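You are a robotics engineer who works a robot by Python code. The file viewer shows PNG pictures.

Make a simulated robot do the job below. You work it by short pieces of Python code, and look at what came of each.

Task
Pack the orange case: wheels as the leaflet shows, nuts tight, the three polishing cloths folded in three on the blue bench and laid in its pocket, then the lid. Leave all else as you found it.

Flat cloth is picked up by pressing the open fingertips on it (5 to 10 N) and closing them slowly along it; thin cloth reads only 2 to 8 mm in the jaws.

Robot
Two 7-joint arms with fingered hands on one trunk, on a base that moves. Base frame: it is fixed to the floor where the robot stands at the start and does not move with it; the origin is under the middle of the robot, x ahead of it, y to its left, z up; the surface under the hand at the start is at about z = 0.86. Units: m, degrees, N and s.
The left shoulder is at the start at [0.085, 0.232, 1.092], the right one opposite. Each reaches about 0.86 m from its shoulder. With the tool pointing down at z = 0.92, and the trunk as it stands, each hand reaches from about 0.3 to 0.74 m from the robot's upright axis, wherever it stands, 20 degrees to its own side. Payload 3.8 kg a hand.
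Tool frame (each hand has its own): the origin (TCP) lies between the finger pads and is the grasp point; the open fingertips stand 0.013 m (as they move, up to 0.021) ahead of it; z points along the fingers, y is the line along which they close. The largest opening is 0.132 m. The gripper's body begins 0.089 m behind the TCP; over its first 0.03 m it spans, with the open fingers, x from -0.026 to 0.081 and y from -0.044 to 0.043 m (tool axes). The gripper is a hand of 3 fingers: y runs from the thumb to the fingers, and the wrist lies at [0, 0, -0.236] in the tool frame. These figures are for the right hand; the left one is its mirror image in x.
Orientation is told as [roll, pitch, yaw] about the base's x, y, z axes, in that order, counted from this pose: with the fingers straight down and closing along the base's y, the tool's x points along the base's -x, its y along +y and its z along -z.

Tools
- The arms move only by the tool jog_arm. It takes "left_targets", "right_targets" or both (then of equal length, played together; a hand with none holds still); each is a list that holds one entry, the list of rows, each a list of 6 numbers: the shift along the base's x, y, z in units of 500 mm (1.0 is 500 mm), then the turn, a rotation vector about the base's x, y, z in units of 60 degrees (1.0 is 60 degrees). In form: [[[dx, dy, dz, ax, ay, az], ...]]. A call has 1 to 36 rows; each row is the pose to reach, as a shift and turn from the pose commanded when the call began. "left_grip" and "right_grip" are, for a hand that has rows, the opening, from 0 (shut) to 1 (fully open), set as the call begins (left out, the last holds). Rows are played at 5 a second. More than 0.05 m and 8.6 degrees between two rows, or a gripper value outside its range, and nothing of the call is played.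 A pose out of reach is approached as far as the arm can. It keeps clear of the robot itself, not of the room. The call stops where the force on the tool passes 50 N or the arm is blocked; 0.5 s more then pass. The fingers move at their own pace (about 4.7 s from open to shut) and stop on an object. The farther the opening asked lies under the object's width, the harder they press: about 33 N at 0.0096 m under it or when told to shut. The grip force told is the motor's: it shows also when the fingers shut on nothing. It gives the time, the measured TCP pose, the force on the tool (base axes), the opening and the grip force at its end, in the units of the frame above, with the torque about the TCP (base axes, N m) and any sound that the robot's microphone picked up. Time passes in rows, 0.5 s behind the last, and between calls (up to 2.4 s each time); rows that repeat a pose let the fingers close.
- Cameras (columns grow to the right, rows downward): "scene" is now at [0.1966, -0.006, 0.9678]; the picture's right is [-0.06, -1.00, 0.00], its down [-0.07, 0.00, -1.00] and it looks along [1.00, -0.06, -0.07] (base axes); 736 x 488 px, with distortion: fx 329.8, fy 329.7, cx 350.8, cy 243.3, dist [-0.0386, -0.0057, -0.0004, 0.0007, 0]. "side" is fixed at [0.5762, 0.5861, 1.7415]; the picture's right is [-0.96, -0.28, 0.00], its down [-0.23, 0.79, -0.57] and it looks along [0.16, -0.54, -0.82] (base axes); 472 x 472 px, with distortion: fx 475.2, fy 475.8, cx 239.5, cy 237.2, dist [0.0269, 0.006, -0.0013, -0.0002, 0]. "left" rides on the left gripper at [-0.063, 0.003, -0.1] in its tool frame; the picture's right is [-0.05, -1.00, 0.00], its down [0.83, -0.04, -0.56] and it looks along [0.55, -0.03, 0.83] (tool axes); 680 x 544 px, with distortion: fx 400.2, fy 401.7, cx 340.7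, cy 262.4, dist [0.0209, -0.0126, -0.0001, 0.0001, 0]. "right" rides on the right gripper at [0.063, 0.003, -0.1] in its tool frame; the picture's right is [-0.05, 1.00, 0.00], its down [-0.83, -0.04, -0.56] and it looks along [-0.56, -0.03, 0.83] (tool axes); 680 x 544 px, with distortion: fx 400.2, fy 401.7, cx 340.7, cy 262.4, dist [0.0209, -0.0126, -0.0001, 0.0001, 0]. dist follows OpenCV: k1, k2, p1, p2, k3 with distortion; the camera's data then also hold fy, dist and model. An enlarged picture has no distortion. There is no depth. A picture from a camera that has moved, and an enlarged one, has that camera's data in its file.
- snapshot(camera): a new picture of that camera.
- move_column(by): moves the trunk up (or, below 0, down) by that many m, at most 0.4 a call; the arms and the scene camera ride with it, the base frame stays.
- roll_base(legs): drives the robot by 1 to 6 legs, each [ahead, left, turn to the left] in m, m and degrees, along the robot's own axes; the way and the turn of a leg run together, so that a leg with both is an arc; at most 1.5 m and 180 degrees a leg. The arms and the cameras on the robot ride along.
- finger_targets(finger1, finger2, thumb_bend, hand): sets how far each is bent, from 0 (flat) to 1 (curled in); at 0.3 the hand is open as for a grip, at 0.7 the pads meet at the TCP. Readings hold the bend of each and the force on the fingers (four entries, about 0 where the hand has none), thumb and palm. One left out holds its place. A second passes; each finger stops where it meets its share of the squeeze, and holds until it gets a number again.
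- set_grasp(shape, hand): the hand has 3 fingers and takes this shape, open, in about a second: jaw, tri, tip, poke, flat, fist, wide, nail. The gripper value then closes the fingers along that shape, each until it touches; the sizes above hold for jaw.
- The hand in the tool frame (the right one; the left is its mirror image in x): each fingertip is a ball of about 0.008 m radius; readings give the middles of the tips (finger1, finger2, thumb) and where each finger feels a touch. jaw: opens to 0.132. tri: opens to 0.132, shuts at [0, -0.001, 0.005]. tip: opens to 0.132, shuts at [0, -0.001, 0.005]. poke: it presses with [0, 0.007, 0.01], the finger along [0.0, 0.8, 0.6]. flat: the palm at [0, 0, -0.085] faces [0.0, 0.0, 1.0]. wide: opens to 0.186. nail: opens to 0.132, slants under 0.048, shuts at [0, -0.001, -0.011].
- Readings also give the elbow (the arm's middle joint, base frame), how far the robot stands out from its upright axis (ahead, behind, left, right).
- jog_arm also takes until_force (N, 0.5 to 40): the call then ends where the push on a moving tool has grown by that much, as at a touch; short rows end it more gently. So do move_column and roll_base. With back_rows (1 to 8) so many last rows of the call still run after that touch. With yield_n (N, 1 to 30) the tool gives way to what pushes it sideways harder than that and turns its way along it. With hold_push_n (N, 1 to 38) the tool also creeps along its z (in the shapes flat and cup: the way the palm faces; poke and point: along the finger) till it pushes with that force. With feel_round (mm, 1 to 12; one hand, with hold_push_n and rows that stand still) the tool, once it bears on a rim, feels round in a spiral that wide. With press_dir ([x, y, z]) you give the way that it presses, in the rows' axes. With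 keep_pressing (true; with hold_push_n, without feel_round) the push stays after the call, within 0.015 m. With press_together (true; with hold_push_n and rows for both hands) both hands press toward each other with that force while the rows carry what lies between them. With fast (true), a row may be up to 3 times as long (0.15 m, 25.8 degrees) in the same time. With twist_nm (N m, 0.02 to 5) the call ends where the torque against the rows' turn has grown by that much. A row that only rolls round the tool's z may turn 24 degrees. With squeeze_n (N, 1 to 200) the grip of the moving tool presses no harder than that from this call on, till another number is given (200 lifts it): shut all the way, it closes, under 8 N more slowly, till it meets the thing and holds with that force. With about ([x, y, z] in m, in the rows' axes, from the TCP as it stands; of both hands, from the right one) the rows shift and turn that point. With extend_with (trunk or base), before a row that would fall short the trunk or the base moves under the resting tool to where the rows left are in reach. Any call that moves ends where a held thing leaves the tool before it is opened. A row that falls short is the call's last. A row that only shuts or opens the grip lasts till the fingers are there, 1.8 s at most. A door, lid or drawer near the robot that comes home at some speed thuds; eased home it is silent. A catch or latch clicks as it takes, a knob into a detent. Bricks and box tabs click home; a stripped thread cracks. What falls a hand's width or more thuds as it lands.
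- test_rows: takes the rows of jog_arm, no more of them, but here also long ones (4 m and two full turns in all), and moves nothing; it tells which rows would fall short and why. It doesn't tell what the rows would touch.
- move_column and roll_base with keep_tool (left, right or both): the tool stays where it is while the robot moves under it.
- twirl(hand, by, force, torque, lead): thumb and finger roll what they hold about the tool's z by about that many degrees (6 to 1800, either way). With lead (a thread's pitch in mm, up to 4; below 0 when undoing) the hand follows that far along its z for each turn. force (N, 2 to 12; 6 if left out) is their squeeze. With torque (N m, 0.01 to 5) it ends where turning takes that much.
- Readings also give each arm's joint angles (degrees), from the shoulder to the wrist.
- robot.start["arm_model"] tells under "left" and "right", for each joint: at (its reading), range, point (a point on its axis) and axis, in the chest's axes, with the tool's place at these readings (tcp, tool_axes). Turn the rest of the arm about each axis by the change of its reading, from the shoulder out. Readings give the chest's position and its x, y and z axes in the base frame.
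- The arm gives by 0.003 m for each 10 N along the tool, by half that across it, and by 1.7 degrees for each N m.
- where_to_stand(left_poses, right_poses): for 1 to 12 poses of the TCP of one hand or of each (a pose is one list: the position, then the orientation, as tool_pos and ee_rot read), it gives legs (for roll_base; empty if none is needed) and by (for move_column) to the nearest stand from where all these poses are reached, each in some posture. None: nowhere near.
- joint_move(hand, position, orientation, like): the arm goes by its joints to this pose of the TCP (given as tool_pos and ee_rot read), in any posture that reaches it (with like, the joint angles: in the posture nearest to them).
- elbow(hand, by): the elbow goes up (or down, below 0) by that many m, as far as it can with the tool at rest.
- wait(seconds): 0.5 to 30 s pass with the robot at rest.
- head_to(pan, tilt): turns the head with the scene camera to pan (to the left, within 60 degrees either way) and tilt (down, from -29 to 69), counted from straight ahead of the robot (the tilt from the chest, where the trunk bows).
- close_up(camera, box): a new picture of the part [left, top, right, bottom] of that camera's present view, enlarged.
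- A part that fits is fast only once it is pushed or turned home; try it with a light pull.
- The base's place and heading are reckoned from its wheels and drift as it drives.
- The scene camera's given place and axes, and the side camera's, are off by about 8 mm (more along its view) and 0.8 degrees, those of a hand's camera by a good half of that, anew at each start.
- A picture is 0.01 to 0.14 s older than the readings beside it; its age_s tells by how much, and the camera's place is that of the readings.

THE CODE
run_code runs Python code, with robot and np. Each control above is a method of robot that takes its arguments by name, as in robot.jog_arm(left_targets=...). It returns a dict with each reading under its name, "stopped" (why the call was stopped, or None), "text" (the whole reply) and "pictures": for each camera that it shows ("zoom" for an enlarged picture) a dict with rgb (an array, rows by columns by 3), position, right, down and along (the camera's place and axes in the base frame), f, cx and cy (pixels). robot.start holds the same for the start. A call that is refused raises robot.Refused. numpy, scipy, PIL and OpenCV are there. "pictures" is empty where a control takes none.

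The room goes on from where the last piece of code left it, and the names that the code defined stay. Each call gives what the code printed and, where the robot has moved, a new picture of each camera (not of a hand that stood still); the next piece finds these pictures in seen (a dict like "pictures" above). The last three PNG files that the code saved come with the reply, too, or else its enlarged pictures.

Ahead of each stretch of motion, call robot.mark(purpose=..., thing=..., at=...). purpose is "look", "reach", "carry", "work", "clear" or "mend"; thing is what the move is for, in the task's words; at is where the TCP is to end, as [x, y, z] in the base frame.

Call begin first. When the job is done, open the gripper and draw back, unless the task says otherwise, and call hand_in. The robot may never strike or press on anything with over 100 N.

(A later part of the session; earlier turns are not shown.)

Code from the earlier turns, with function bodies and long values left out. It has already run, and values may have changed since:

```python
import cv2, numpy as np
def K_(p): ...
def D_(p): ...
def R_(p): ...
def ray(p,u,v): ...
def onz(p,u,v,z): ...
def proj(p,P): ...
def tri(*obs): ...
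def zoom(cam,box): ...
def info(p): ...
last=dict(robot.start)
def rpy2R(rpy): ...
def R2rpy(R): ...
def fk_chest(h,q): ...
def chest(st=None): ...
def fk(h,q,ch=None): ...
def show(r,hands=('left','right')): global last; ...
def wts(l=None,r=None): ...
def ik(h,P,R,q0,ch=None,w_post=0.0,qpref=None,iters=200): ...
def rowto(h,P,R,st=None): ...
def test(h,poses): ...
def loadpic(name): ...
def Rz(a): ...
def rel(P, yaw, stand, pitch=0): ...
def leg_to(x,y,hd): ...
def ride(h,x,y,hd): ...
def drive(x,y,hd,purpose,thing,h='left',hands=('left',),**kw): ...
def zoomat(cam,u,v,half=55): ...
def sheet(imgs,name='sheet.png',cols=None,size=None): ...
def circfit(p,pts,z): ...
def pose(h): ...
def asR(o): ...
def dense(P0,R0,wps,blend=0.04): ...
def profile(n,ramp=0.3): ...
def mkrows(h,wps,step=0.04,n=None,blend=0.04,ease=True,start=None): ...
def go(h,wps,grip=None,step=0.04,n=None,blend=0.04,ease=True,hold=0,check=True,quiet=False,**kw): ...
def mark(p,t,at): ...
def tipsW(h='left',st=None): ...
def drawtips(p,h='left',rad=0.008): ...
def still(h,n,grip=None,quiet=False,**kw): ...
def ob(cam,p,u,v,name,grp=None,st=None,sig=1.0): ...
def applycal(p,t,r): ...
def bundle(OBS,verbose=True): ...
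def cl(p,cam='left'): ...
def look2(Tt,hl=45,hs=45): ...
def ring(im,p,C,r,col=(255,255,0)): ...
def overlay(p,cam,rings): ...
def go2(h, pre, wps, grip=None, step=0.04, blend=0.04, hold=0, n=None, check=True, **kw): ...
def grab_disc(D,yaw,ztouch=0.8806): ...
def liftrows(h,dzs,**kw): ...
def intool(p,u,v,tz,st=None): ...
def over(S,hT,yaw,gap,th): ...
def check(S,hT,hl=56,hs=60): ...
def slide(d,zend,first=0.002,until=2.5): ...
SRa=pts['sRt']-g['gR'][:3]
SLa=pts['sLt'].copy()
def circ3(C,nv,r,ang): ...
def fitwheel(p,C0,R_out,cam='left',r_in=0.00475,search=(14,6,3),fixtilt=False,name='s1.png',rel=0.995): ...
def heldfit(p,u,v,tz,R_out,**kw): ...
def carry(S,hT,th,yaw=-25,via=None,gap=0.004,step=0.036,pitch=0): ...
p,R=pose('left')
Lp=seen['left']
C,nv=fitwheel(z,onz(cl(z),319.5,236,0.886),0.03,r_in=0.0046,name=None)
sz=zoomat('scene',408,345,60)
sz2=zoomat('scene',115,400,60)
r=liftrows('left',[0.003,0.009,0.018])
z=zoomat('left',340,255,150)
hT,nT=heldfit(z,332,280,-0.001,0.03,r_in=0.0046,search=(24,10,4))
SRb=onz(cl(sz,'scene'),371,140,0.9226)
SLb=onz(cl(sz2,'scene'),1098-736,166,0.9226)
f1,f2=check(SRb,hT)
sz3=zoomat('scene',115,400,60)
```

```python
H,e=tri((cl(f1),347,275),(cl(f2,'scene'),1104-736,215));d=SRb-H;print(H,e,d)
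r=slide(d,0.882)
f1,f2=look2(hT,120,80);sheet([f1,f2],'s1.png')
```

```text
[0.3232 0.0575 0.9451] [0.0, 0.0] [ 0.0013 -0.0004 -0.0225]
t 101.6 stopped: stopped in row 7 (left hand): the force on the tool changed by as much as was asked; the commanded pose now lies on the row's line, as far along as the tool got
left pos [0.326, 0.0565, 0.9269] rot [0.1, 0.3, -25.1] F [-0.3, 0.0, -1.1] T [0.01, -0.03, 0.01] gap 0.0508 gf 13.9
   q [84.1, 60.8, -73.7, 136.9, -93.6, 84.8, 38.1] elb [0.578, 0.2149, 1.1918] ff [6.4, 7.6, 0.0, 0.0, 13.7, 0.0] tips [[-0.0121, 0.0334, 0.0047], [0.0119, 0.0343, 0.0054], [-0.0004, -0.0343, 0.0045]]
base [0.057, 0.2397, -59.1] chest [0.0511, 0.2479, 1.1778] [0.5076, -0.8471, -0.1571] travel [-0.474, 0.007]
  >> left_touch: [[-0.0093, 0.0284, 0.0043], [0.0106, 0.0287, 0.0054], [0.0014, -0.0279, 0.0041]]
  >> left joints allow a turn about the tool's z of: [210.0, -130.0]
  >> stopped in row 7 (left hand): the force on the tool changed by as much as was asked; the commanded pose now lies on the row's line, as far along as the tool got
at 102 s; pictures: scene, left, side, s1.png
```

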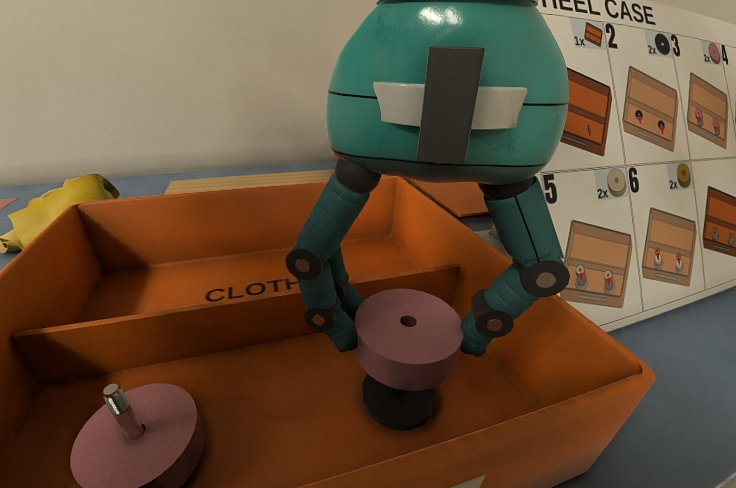

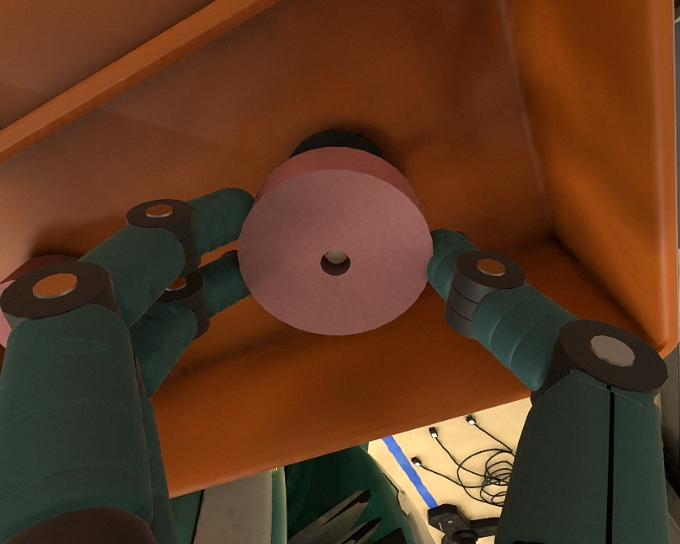

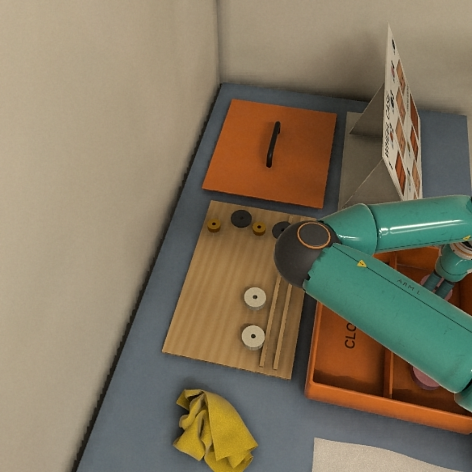

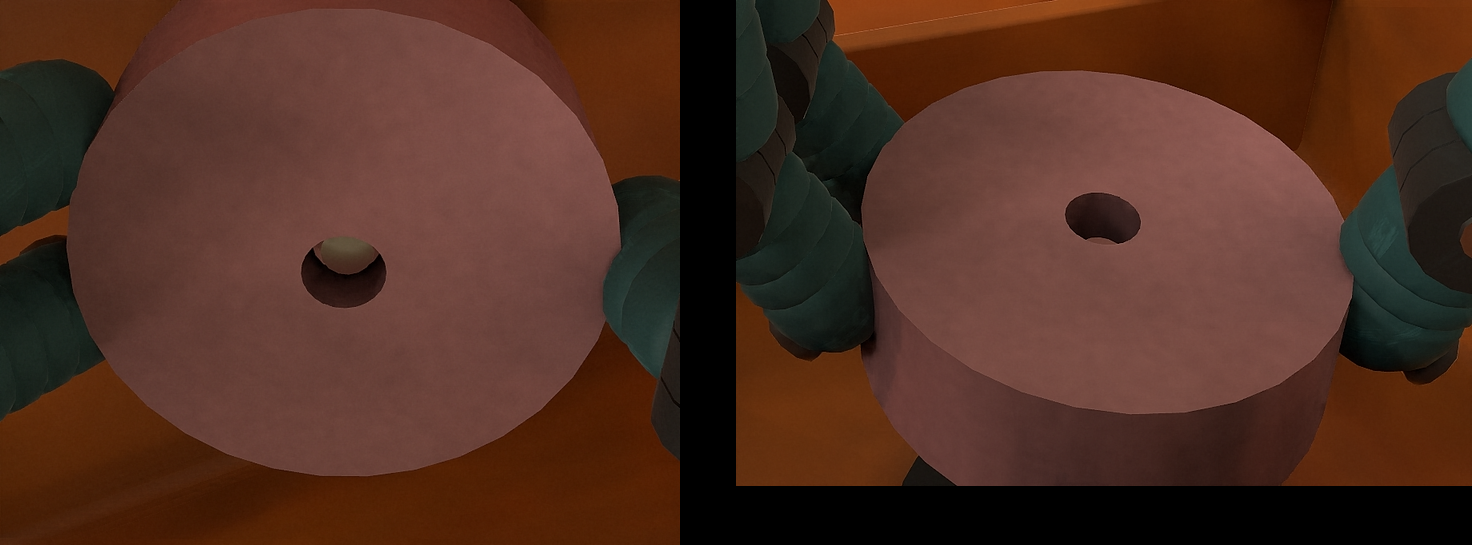

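```python
r=slide([-0.0004,0],0.882,first=0.003,until=5)
f1,f2=look2(hT,120,80);sheet([f1,f2],'s1.png')
```

```text
t 104.5 stopped: stopped in row 11 (left hand): the force on the tool changed by as much as was asked; the commanded pose now lies on the row's line, as far along as the tool got
left pos [0.3254, 0.0568, 0.8864] rot [0.1, 0.3, -25.2] F [-0.1, -0.2, 0.6] T [0.05, -0.04, 0.01] gap 0.0505 gf 14.0
   q [79.5, 58.7, -77.1, 135.6, -101.1, 83.1, 38.1] elb [0.577, 0.2139, 1.164] ff [6.3, 7.4, 0.0, 0.0, 13.5, 0.0] tips [[-0.0121, 0.0334, 0.0047], [0.0122, 0.0325, 0.0051], [0.0003, -0.0344, 0.0036]]
base [0.057, 0.2397, -59.1] chest [0.051, 0.2479, 1.1778] [0.5076, -0.8471, -0.1572] travel [-0.474, 0.007]
  >> left_touch: [[-0.0093, 0.0275, 0.0052], [0.0106, 0.0281, 0.0048], [0.0009, -0.0293, 0.004]]
  >> left joints allow a turn about the tool's z of: [210.0, -140.0]
  >> stopped in row 11 (left hand): the force on the tool changed by as much as was asked; the commanded pose now lies on the row's line, as far along as the tool got
at 105 s; pictures: scene, left, side, s1.png
```

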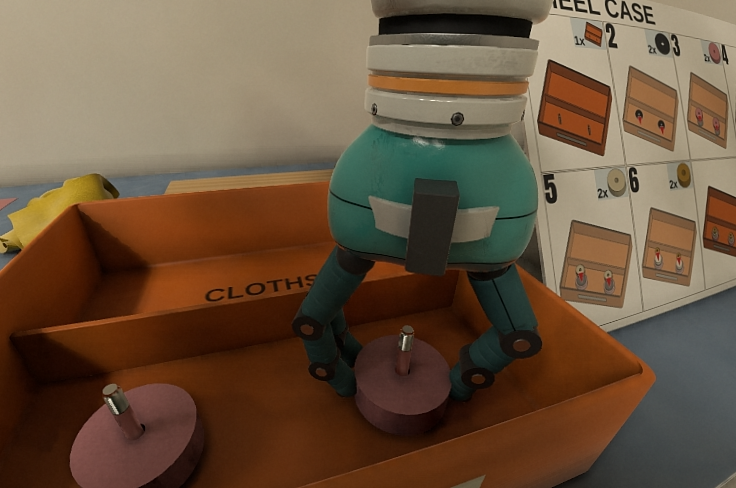

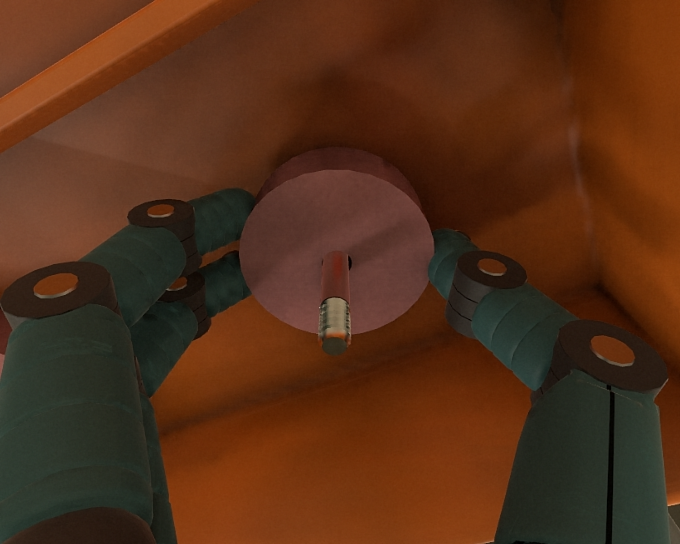

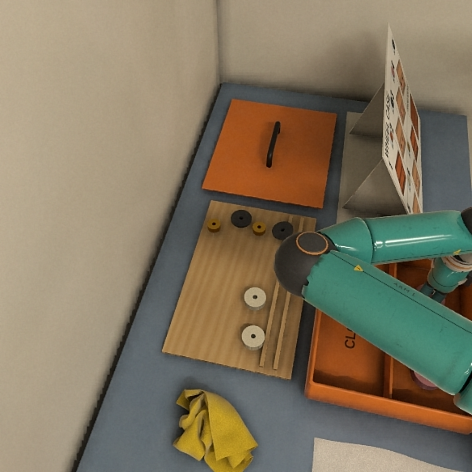

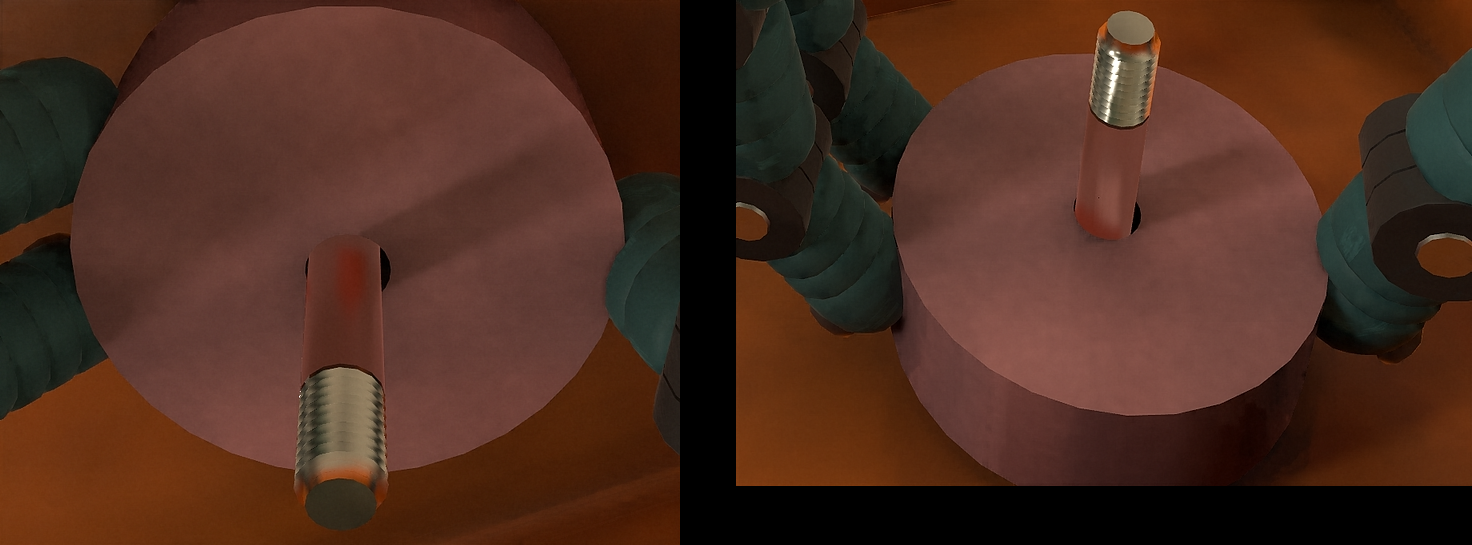

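```python
p,R=pose('left')
mark('clear','wheels (second pink wheel)',[p[0],p[1],0.95])
r=go2('left',2,[([p[0],p[1],0.95],None)],grip=0.072/0.132,step=0.025)
mark('reach','wheels (third dark disc)',[0.742,-0.052,0.881])
r=go('left',[([p[0]+0.005,p[1],0.99],None),([0.60,0.055,0.995],[0,0,-12]),([0.7424,-0.052,0.925],[0,0,0])],grip=0.056/0.132,blend=0.03,hold=1)
z=zoomat('left',335,185,110)
```

```text
t 106.9 stopped: None
left pos [0.3258, 0.0563, 0.95] rot [0.1, 0.2, -25.1] F [-0.4, 0.1, 0.0] T [-0.02, -0.07, 0.0] gap 0.072 gf 0.0
   q [85.8, 61.6, -70.5, 137.3, -89.6, 86.8, 38.0] elb [0.578, 0.2169, 1.2019] ff [0.0, 0.0, 0.1, 0.0, 0.0, 0.0] tips [[-0.0113, 0.0444, 0.0054], [0.0125, 0.043, 0.0045], [0.0001, -0.045, 0.0046]]
base [0.057, 0.2397, -59.1] chest [0.0511, 0.248, 1.178] [0.5076, -0.8471, -0.157] travel [-0.474, 0.007]
  >> left joints allow a turn about the tool's z of: [210.0, -130.0]
t 110.8 stopped: None
left pos [0.7425, -0.0515, 0.9253] rot [0.0, 0.0, 0.0] F [-0.3, 0.0, 0.4] T [0.0, -0.05, 0.0] gap 0.0555 gf 0.1
   q [84.0, 55.6, -71.5, 38.9, -87.3, 86.4, -30.2] elb [0.568, 0.19, 1.1792] ff [0.1, 0.0, 0.1, 0.1, 0.1, 0.0] tips [[-0.0116, 0.037, 0.0047], [0.012, 0.035, 0.0052], [-0.0005, -0.037, 0.0047]]
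base [0.057, 0.2397, -59.1] chest [0.0513, 0.2476, 1.1774] [0.5074, -0.8467, -0.1603] travel [-0.474, 0.007]
  >> left joints allow a turn about the tool's z of: [140.0, -200.0]
at 111 s; pictures: scene, left, side, 311_zoom.png
```

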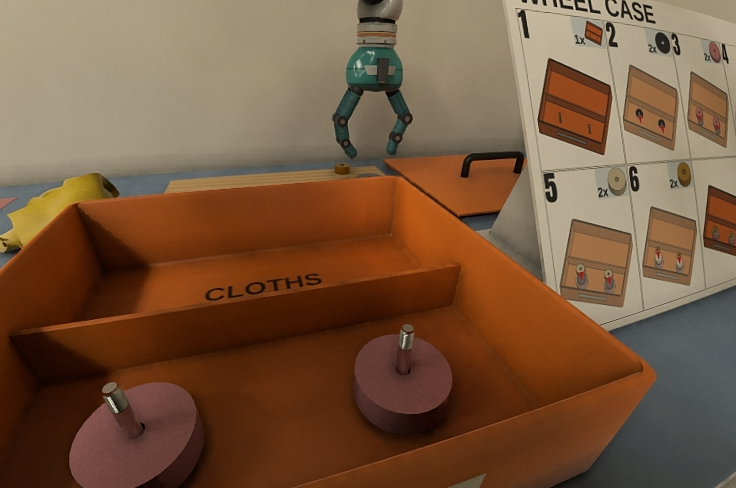

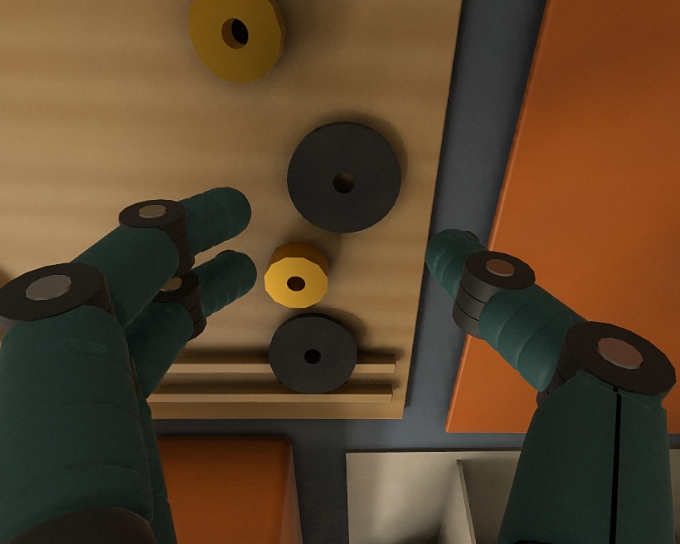

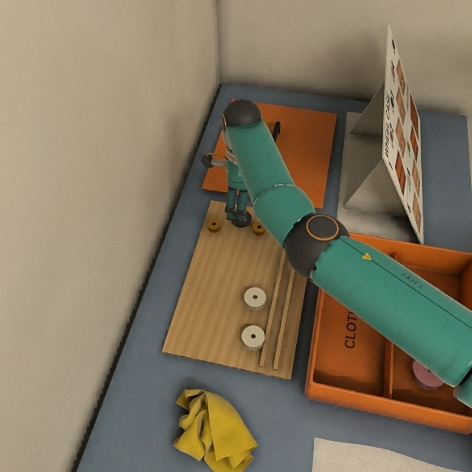

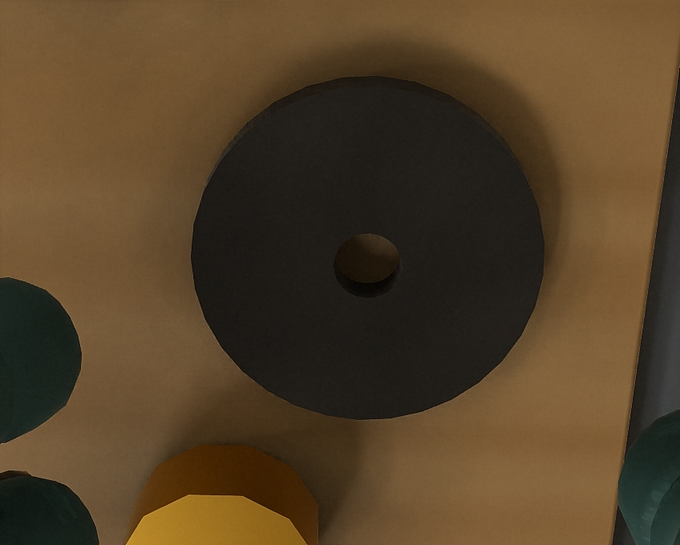

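```python
Lp=seen['left']
D=onz(cl(z),367,265.5,0.871);print(D,circfit(cl(z),[(191,255),(368,86),(544,258),(366,419)],0.871))
N1=onz(cl(Lp),296,283,0.878);N2=onz(cl(Lp),234,33,0.878);DR=onz(cl(Lp),312,356,0.875);print(N1,N2,DR)
zr=zoomat('left',310,330,90);sheet([zr],'s2.png');st_zr=dict(last)
grab_disc(D+[0,0.001,0],-5,0.881)
mark('carry','wheels (third dark disc)',[SRb[0],SRb[1],0.906])
r=liftrows('left',[0.001,0.0025,0.0055,0.010,0.016])
z=zoomat('left',340,240,150)
```

```text
[ 0.7444 -0.0538  0.871 ] (array([ 0.7444, -0.0538]), np.float64(0.04812370266035008), np.float64(4.919606405104013e-05))
[ 0.6963 -0.0333  0.878 ] [ 0.7979 -0.0148  0.878 ] [ 0.6447 -0.0408  0.875 ]
stopped None [0.744, -0.0526, 0.887]
stopped stopped in row 5 (left hand): the force on the tool changed by as much as was asked; the commanded pose now lies on the row's line, as far along as the tool got [0.7439, -0.0532, 0.881]
t 114.9 stopped: None
left pos [0.7439, -0.0532, 0.8825] rot [0.0, -0.1, -4.9] F [-0.5, 0.3, 4.5] T [0.03, -0.06, 0.01] gap 0.0315 gf 5.7
   q [81.0, 52.1, -71.7, 34.3, -87.6, 82.4, -37.3] elb [0.5609, 0.18, 1.1571] ff [3.0, 1.7, 0.0, 0.0, 4.0, 0.0] tips [[-0.012, 0.0259, 0.0064], [0.0132, 0.0239, 0.0047], [0.0005, -0.025, 0.0042]]
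base [0.057, 0.2397, -59.1] chest [0.051, 0.2477, 1.1773] [0.5074, -0.8467, -0.1603] travel [-0.474, 0.008]
  >> left_touch: [[-0.011, 0.0219, 0.0108], [0.0103, 0.0213, 0.0112], [-0.0011, -0.0212, 0.0102]]
  >> left joints allow a turn about the tool's z of: [130.0, -210.0]
t 116.2 stopped: None
left pos [0.7441, -0.0532, 0.8972] rot [0.0, -0.1, -4.9] F [-0.5, 0.0, 0.0] T [0.0, -0.08, 0.0] gap 0.0278 gf 9.8
   q [82.0, 53.3, -71.6, 35.8, -87.5, 83.7, -36.6] elb [0.5631, 0.1831, 1.1639] ff [4.1, 3.6, 0.1, 0.1, 7.5, 0.1] tips [[-0.0118, 0.0227, 0.0044], [0.0117, 0.022, 0.0057], [-0.0005, -0.0223, 0.0037]]
base [0.057, 0.2397, -59.1] chest [0.0513, 0.2475, 1.1774] [0.5074, -0.8467, -0.1604] travel [-0.474, 0.008]
  >> left_touch: [[-0.0079, 0.0211, 0.0138], [0.0071, 0.0203, 0.014], [-0.0029, -0.0241, 0.0145]]
  >> left joints allow a turn about the tool's z of: [130.0, -210.0]
at 116 s; pictures: scene, left, side, s2.png
```

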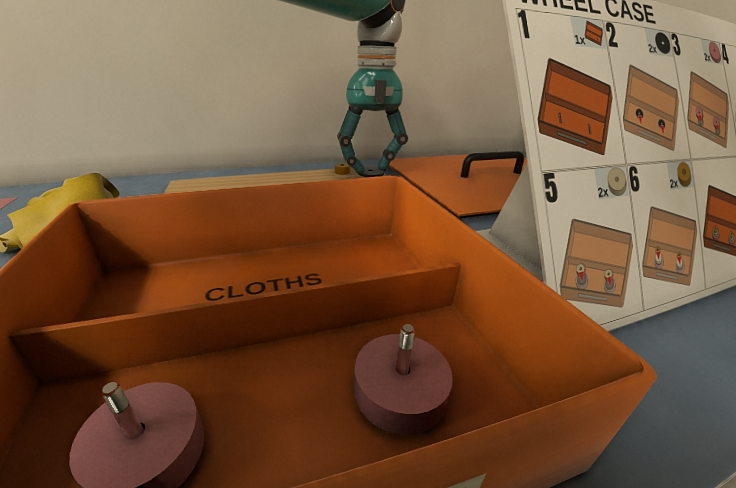

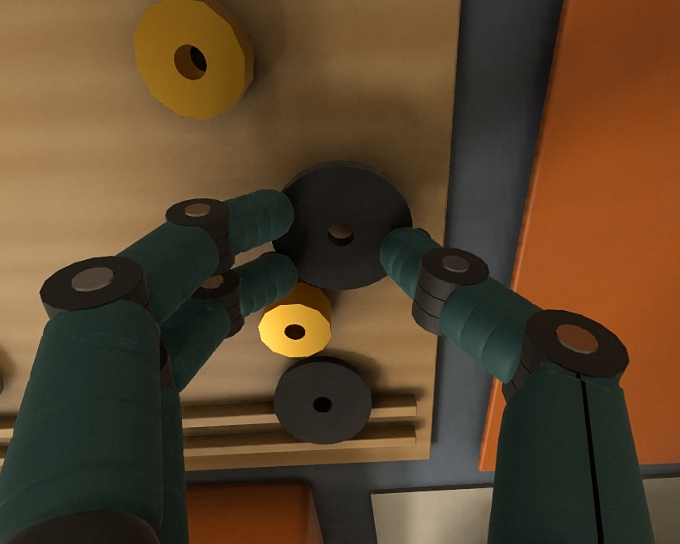

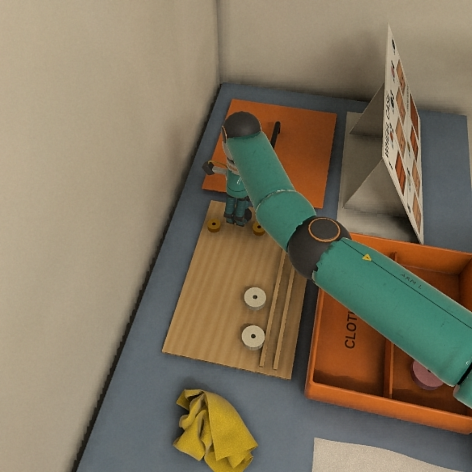

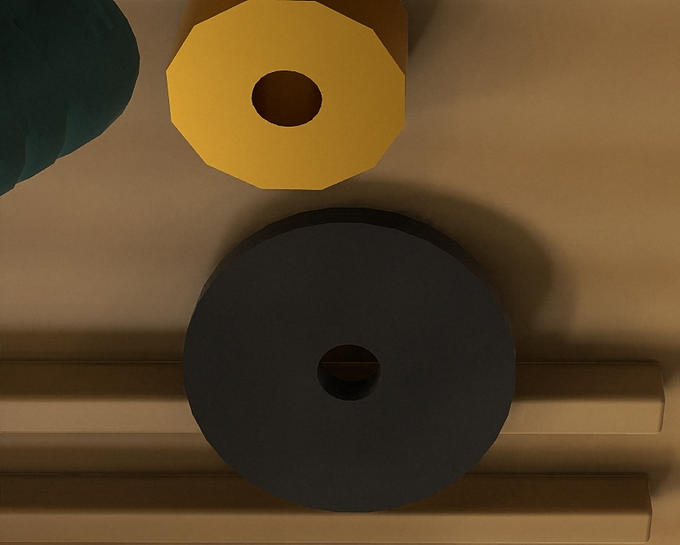

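```python
Lp=seen['left']; zr2=zoomat('left',315,370,90)
uv=proj(z,onz(Lp,341,234,0.884))[0]
hT,nT=heldfit(z,uv[0],uv[1],0.0133,0.024,r_in=0.0046,search=(8,4,3),name='s2.png');print(hT,nT)
d=carry(SRb,hT,0.005,via=[([0.62,0.045,0.988],[0,0,-15])],step=0.03)
f1,f2=check(SRb,hT)
```

```text
fit C [ 0.745  -0.0544  0.8854] tilt(dx,dy) deg [-1.5  0.3] inl 120 / 126
[-0.001  -0.0011  0.0118] [ 0.0253  0.0029 -0.9997]
stopped None [0.3244, 0.0589, 0.9433]
T [0.3241 0.0585 0.9434] resid [-0.0002 -0.0004 -0.0089]
hole [0.3248 0.0575 0.9315] stud [0.3245 0.0571 0.9226] px [[341.0, 276.0], [348.0, 202.0]] [[368.0, 194.0], [363.0, 267.0]]
at 121 s; pictures: scene, left, side, s2.png, s1.png
```

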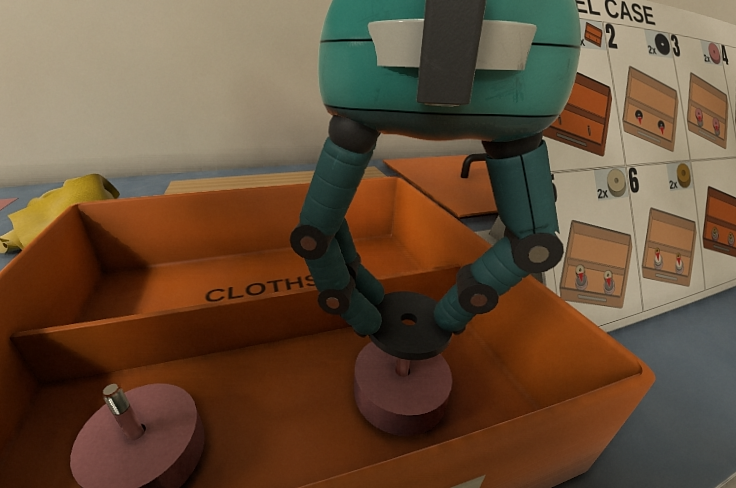

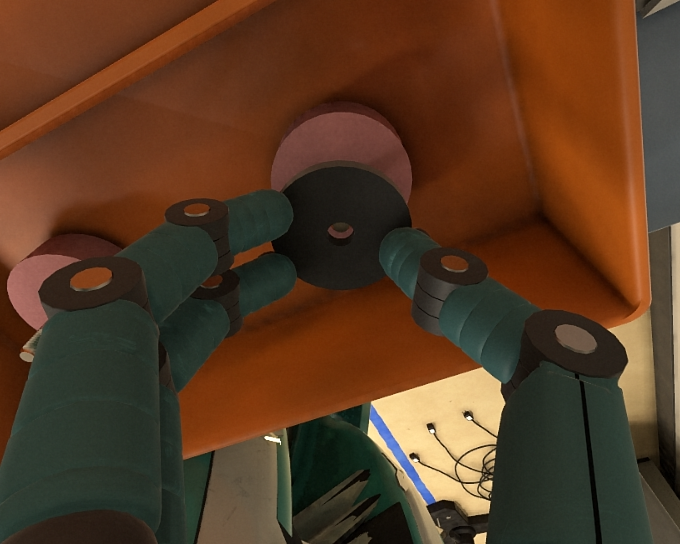

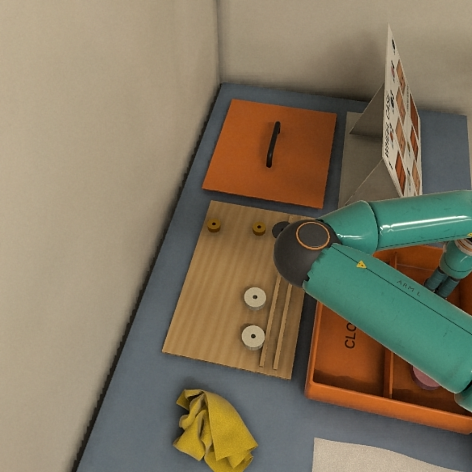

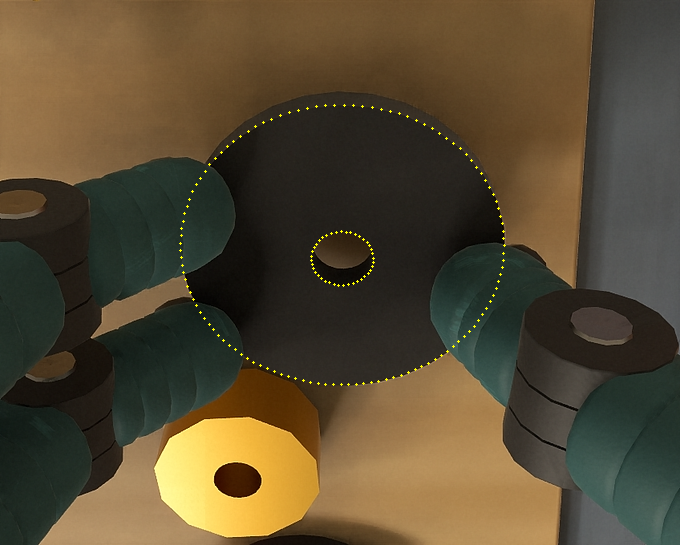

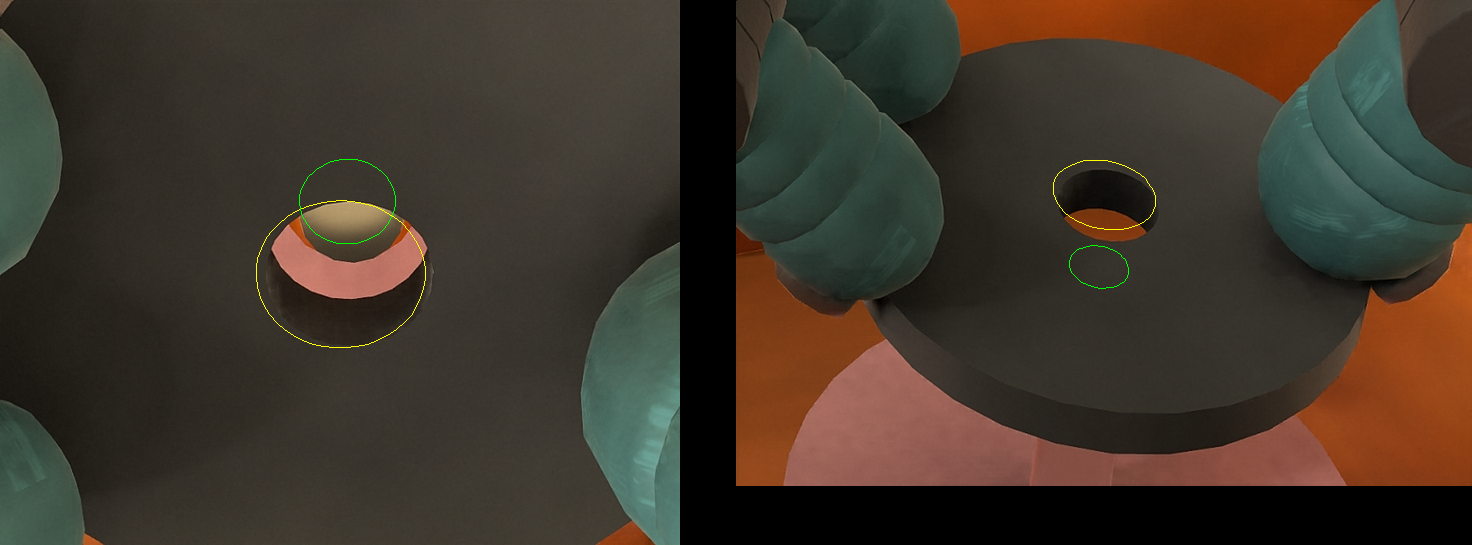

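```python
H,e=tri((cl(f1),349,273),(cl(f2,'scene'),1107-736,205));S,e2=tri((cl(f1),350,219),(cl(sz,'scene'),371,140));d=S-H;print(H,e,S,e2,d)
SRb2=S.copy()
r=slide(d,0.902,until=3)
f1,f2=look2(hT,120,80);sheet([f1,f2],'s1.png')
C,nv=fitwheel(zr,onz(cl(zr),349,372,0.876),0.024,r_in=0.0046,search=(20,12,6,3),name='s2.png')
```

```text
[0.3243 0.0572 0.9305] [0.0001, 0.0001] [0.3238 0.0574 0.9233] [0.0001, 0.0001] [-0.0005  0.0001 -0.0073]
t 124.2 stopped: stopped in row 11 (left hand): the force on the tool changed by as much as was asked; the commanded pose now lies on the row's line, as far along as the tool got
left pos [0.3234, 0.0597, 0.9061] rot [-0.2, 0.2, -25.1] F [-0.3, 0.2, 0.8] T [-0.01, -0.04, 0.01] gap 0.0283 gf 10.0
   q [80.3, 59.5, -73.9, 137.2, -98.1, 85.0, 38.8] elb [0.5779, 0.2161, 1.171] ff [4.6, 4.4, 0.0, 0.0, 8.7, 0.1] tips [[-0.0118, 0.0221, 0.0049], [0.0111, 0.0214, 0.0044], [-0.0005, -0.0223, 0.0037]]
base [0.057, 0.2397, -59.1] chest [0.0509, 0.2479, 1.178] [0.5077, -0.8472, -0.1568] travel [-0.474, 0.007]
  >> left_touch: [[-0.008, 0.0208, 0.0133], [0.0071, 0.0194, 0.0137], [-0.0034, -0.0233, 0.0138]]
  >> left joints allow a turn about the tool's z of: [210.0, -130.0]
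  >> stopped in row 11 (left hand): the force on the tool changed by as much as was asked; the commanded pose now lies on the row's line, as far along as the tool got
fit C [ 0.6472 -0.0412  0.8776] tilt(dx,dy) deg [14.7  0.9] inl 149 / 152
at 124 s; pictures: scene, left, side, s1.png, s2.png
```

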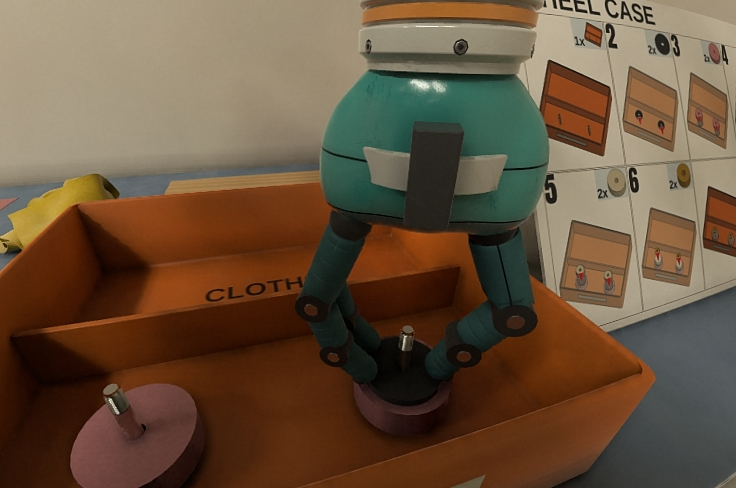

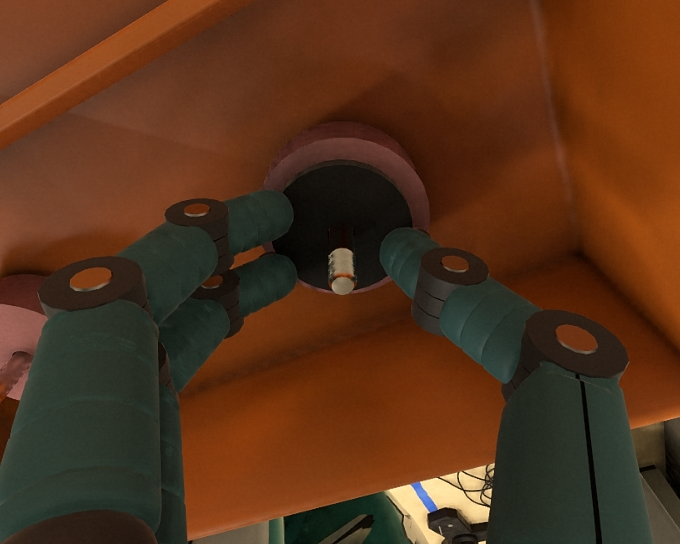

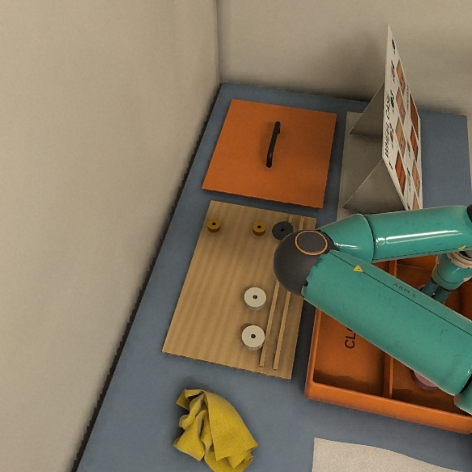

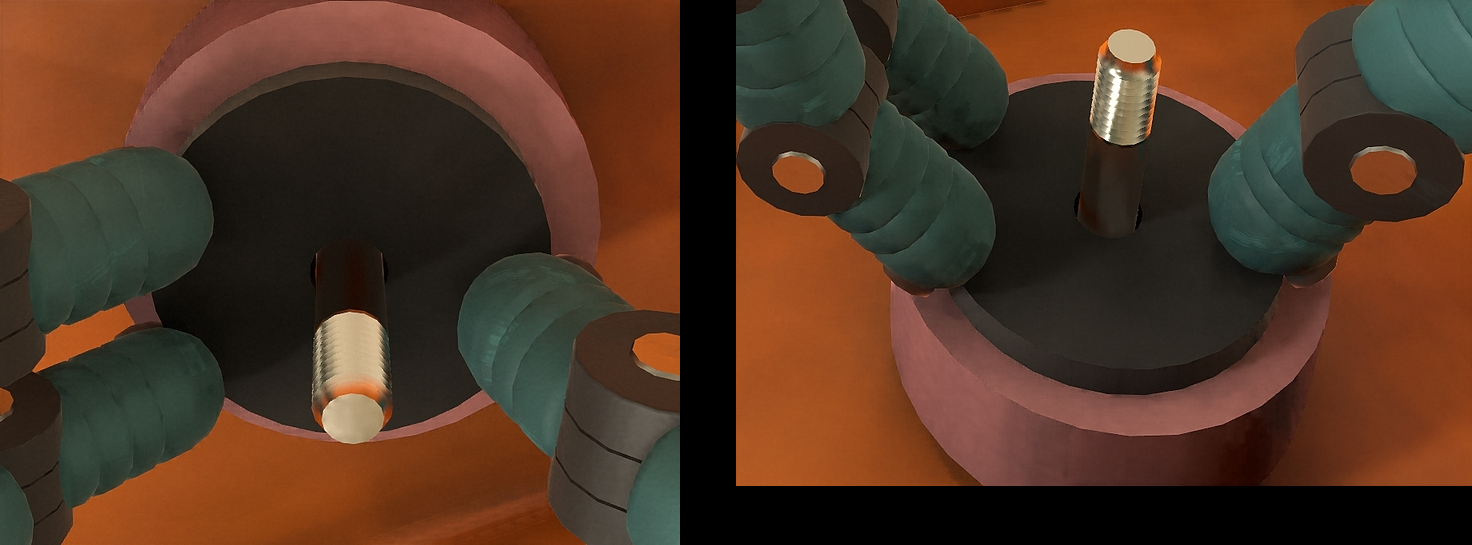

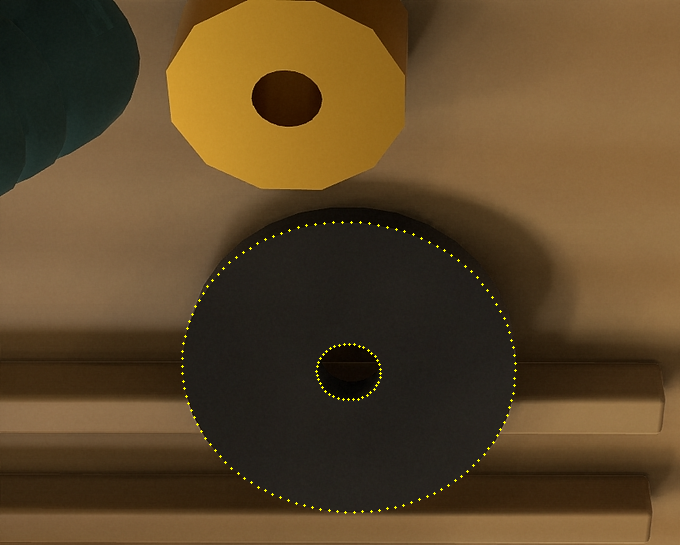

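```python
p,R=pose('left')
mark('clear','wheels (third dark disc)',[p[0],p[1],0.95])
r=go2('left',2,[([p[0],p[1],0.95],None)],grip=0.056/0.132,step=0.025)
def Rfrom(nv,yaw):
    # tool z against nv, closing line near the given yaw
    zt=-np.array(nv)/np.linalg.norm(nv);y=Rz(yaw)@[0,1,0];y=y-zt*(y@zt);y/=np.linalg.norm(y);return np.c_[np.cross(y,zt),y,zt]
Rd=Rfrom(nv,3.5);print(R2rpy(Rd))
mark('reach','wheels (fourth dark disc)',C+nv*0.010)
r=go('left',[([p[0]+0.005,p[1],0.99],None),([0.585,0.055,0.995],[0,5,-8]),([0.655,-0.03,0.965],Rd),(C+nv*0.045,Rd)],blend=0.02,hold=1)
z=zoomat('left',335,210,130)
C,nv=fitwheel(z,C,0.024,r_in=0.0046,search=(20,12,6,3),name='s2.png')
```

```text
t 126.0 stopped: None
left pos [0.3234, 0.0587, 0.9499] rot [-0.2, 0.2, -25.1] F [-0.2, 0.1, 0.2] T [-0.02, -0.03, 0.01] gap 0.0565 gf 0.0
   q [84.8, 61.3, -69.2, 138.0, -90.0, 87.5, 38.7] elb [0.5788, 0.2171, 1.1978] ff [0.0, 0.1, 0.1, 0.1, 0.1, 0.0] tips [[-0.0118, 0.0352, 0.0054], [0.0115, 0.0368, 0.0056], [0.0002, -0.0371, 0.0039]]
base [0.057, 0.2397, -59.1] chest [0.0509, 0.2479, 1.178] [0.5077, -0.8472, -0.1567] travel [-0.474, 0.007]
  >> left joints allow a turn about the tool's z of: [210.0, -130.0]
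[-0.0348 14.4447  3.5   ]
t 129.4 stopped: None
left pos [0.6585, -0.0404, 0.9217] rot [0.3, 14.2, 3.4] F [0.0, 0.6, 0.4] T [-0.1, -0.01, 0.04] gap 0.0565 gf 0.1
   q [78.2, 61.0, -66.6, 54.4, -76.8, 90.7, -18.3] elb [0.581, 0.228, 1.172] ff [0.1, 0.0, 0.0, 0.1, 0.0, 0.1] tips [[-0.0118, 0.0352, 0.0054], [0.0115, 0.0368, 0.0056], [0.0002, -0.0371, 0.0039]]
base [0.057, 0.2397, -59.1] chest [0.0506, 0.2485, 1.1785] [0.508, -0.8477, -0.1526] travel [-0.474, 0.007]
  >> left joints allow a turn about the tool's z of: [150.0, -190.0]
fit C [ 0.646  -0.0416  0.8774] tilt(dx,dy) deg [15.  1.] inl 149 / 152
at 129 s; pictures: scene, left, side, s2.png
```

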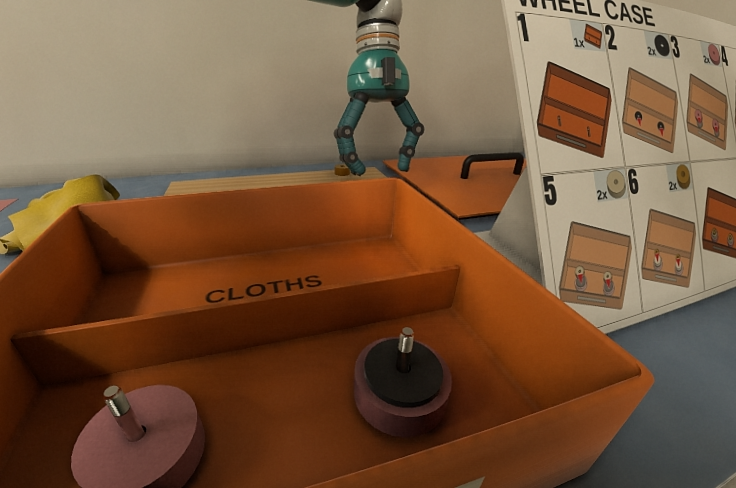

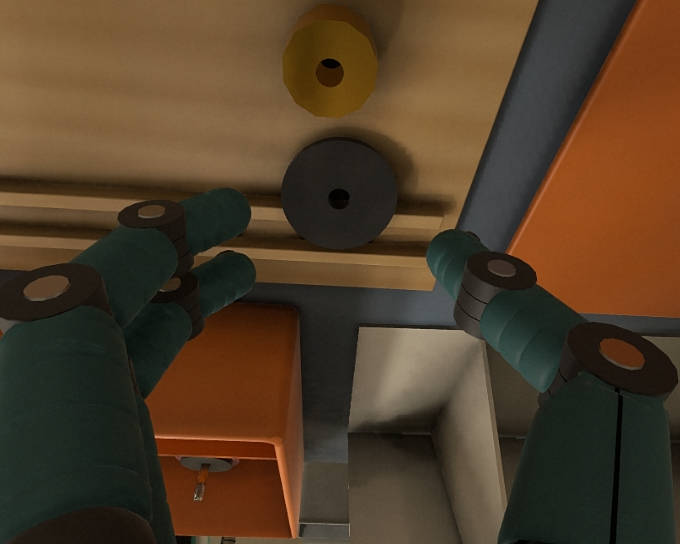

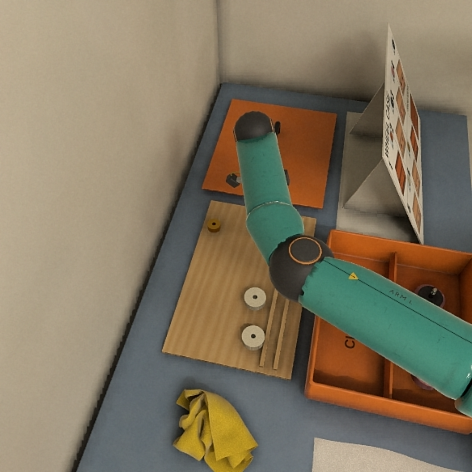

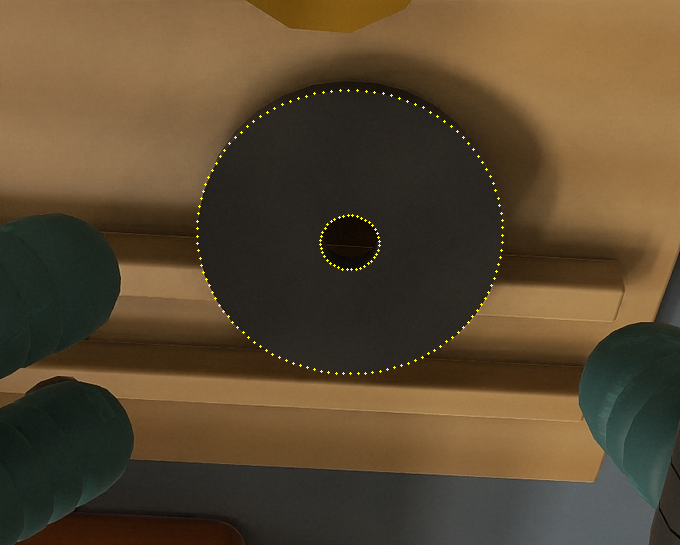

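```python
Rd=Rfrom(nv,3.5)
r=go('left',[(C+nv*0.03,Rd),(C+nv*0.016,Rd)],step=0.02,blend=0.005,quiet=True)
r=go('left',[(C+nv*0.004,Rd)],step=0.003,ease=False,until_force=3)
p,R=pose('left');print('height over top',(p-C)@nv)
z=zoomat('left',340,240,150)
```

```text
stopped None [0.6503, -0.0412, 0.8921]
t 131.7 stopped: stopped in row 4 (left hand): the force on the tool changed by as much as was asked; the commanded pose now lies on the row's line, as far along as the tool got
left pos [0.648, -0.0413, 0.8863] rot [-0.3, 14.9, 3.6] F [0.6, 0.4, 1.6] T [-0.06, -0.03, 0.02] gap 0.0563 gf 0.1
   q [74.6, 60.1, -66.5, 56.1, -76.8, 86.5, -17.5] elb [0.581, 0.2309, 1.1539] ff [0.0, 1.4, 0.0, 0.1, 0.0, 0.0] tips [[-0.0118, 0.0352, 0.0054], [0.0115, 0.0368, 0.0056], [0.0002, -0.0371, 0.0039]]
base [0.057, 0.2397, -59.1] chest [0.0505, 0.2487, 1.1785] [0.508, -0.8478, -0.1524] travel [-0.475, 0.006]
  >> left_touch: [-, [0.007, 0.0357, 0.0151], -]
  >> left joints allow a turn about the tool's z of: [150.0, -190.0]
  >> stopped in row 4 (left hand): the force on the tool changed by as much as was asked; the commanded pose now lies on the row's line, as far along as the tool got
height over top 0.009134430911388937
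at 132 s; pictures: scene, left, side, 346_zoom.png
```

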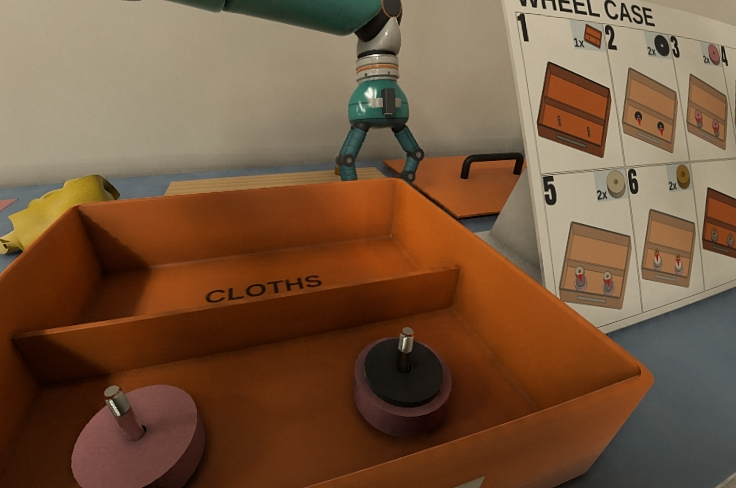

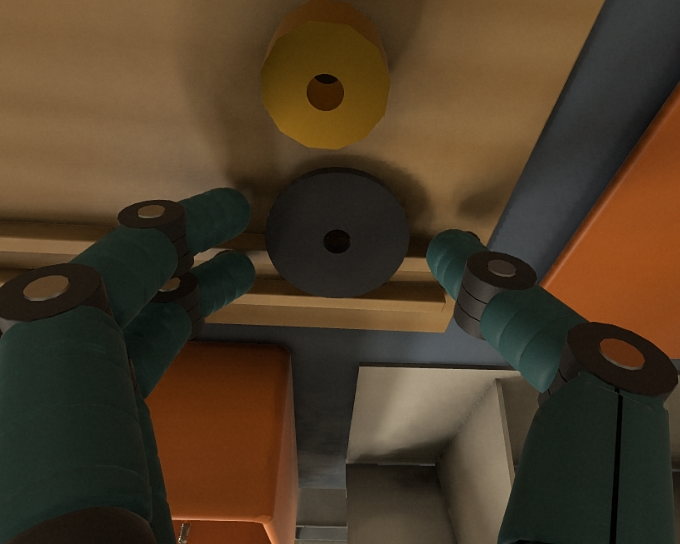

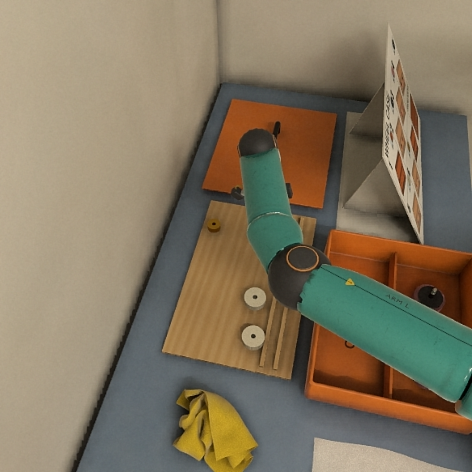

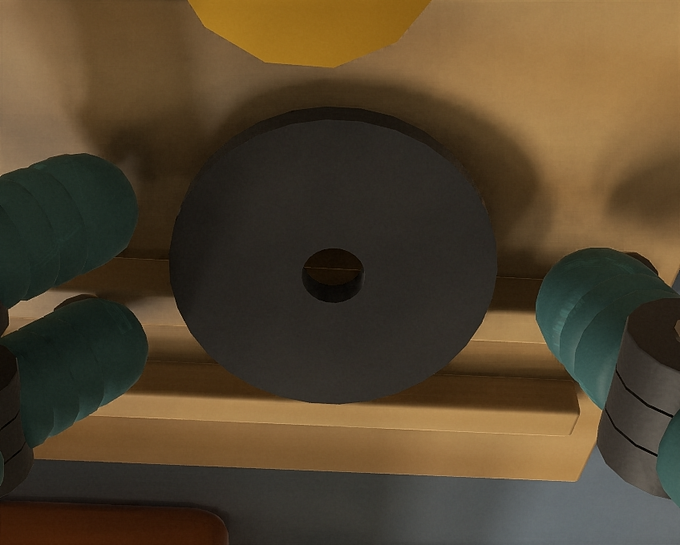

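```python
r=still('left',4,grip=0.018/0.132,squeeze_n=10,hold_push_n=3)
z0=zoomat('left',340,240,150)
p,R=pose('left')
ok=min(r['left_finger forces'][4],r['left_finger forces'][0]+r['left_finger forces'][1])>1.5
print(ok)
if ok:
    mark('carry','wheels (fourth dark disc)',[SLa[0],SLa[1],0.906])
    r=robot.jog_arm(left_targets=[[[float(v) for v in list(nv*d/0.5)+[0,0,0]] for d in [0.001,0.0025,0.0055,0.010,0.018]]]);show(r,('left',))
z=zoomat('left',340,240,150);sheet([z0,z],'s1.png')
```

```text
t 133.0 stopped: None
left pos [0.648, -0.0408, 0.8869] rot [-0.3, 14.9, 3.7] F [0.5, 1.6, 4.3] T [-0.05, -0.04, 0.03] gap 0.0335 gf 4.7
   q [74.6, 60.2, -66.4, 56.3, -76.8, 86.5, -17.5] elb [0.5812, 0.232, 1.1551] ff [2.7, 1.8, 0.0, 0.0, 3.5, 0.0] tips [[-0.012, 0.0262, 0.0045], [0.0115, 0.0239, 0.0043], [0.0001, -0.0248, 0.0038]]
base [0.057, 0.2397, -59.1] chest [0.0504, 0.249, 1.1785] [0.5081, -0.8478, -0.1519] travel [-0.475, 0.006]
  >> left_touch: [[-0.0111, 0.0218, 0.0103], [0.0111, 0.021, 0.01], [-0.001, -0.0241, 0.0107]]
  >> left joints allow a turn about the tool's z of: [150.0, -190.0]
True
t 134.4 stopped: None
left pos [0.6524, -0.0412, 0.9034] rot [-0.4, 14.9, 3.6] F [-0.2, 0.5, 0.2] T [-0.08, -0.03, 0.03] gap 0.0295 gf 10.2
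   q [76.1, 60.8, -66.2, 55.6, -76.5, 88.3, -17.8] elb [0.582, 0.231, 1.162] ff [3.6, 3.5, 0.0, 0.0, 7.2, 0.0] tips [[-0.0118, 0.0227, 0.0052], [0.0116, 0.0217, 0.0057], [0.0008, -0.0228, 0.0034]]
base [0.057, 0.2397, -59.1] chest [0.0505, 0.2486, 1.1785] [0.508, -0.8478, -0.1524] travel [-0.475, 0.006]
  >> left_touch: [[-0.0078, 0.0197, 0.0141], [0.0072, 0.0211, 0.0142], [-0.0008, -0.0249, 0.0128]]
  >> left joints allow a turn about the tool's z of: [150.0, -190.0]
at 134 s; pictures: scene, left, side, s1.png
```

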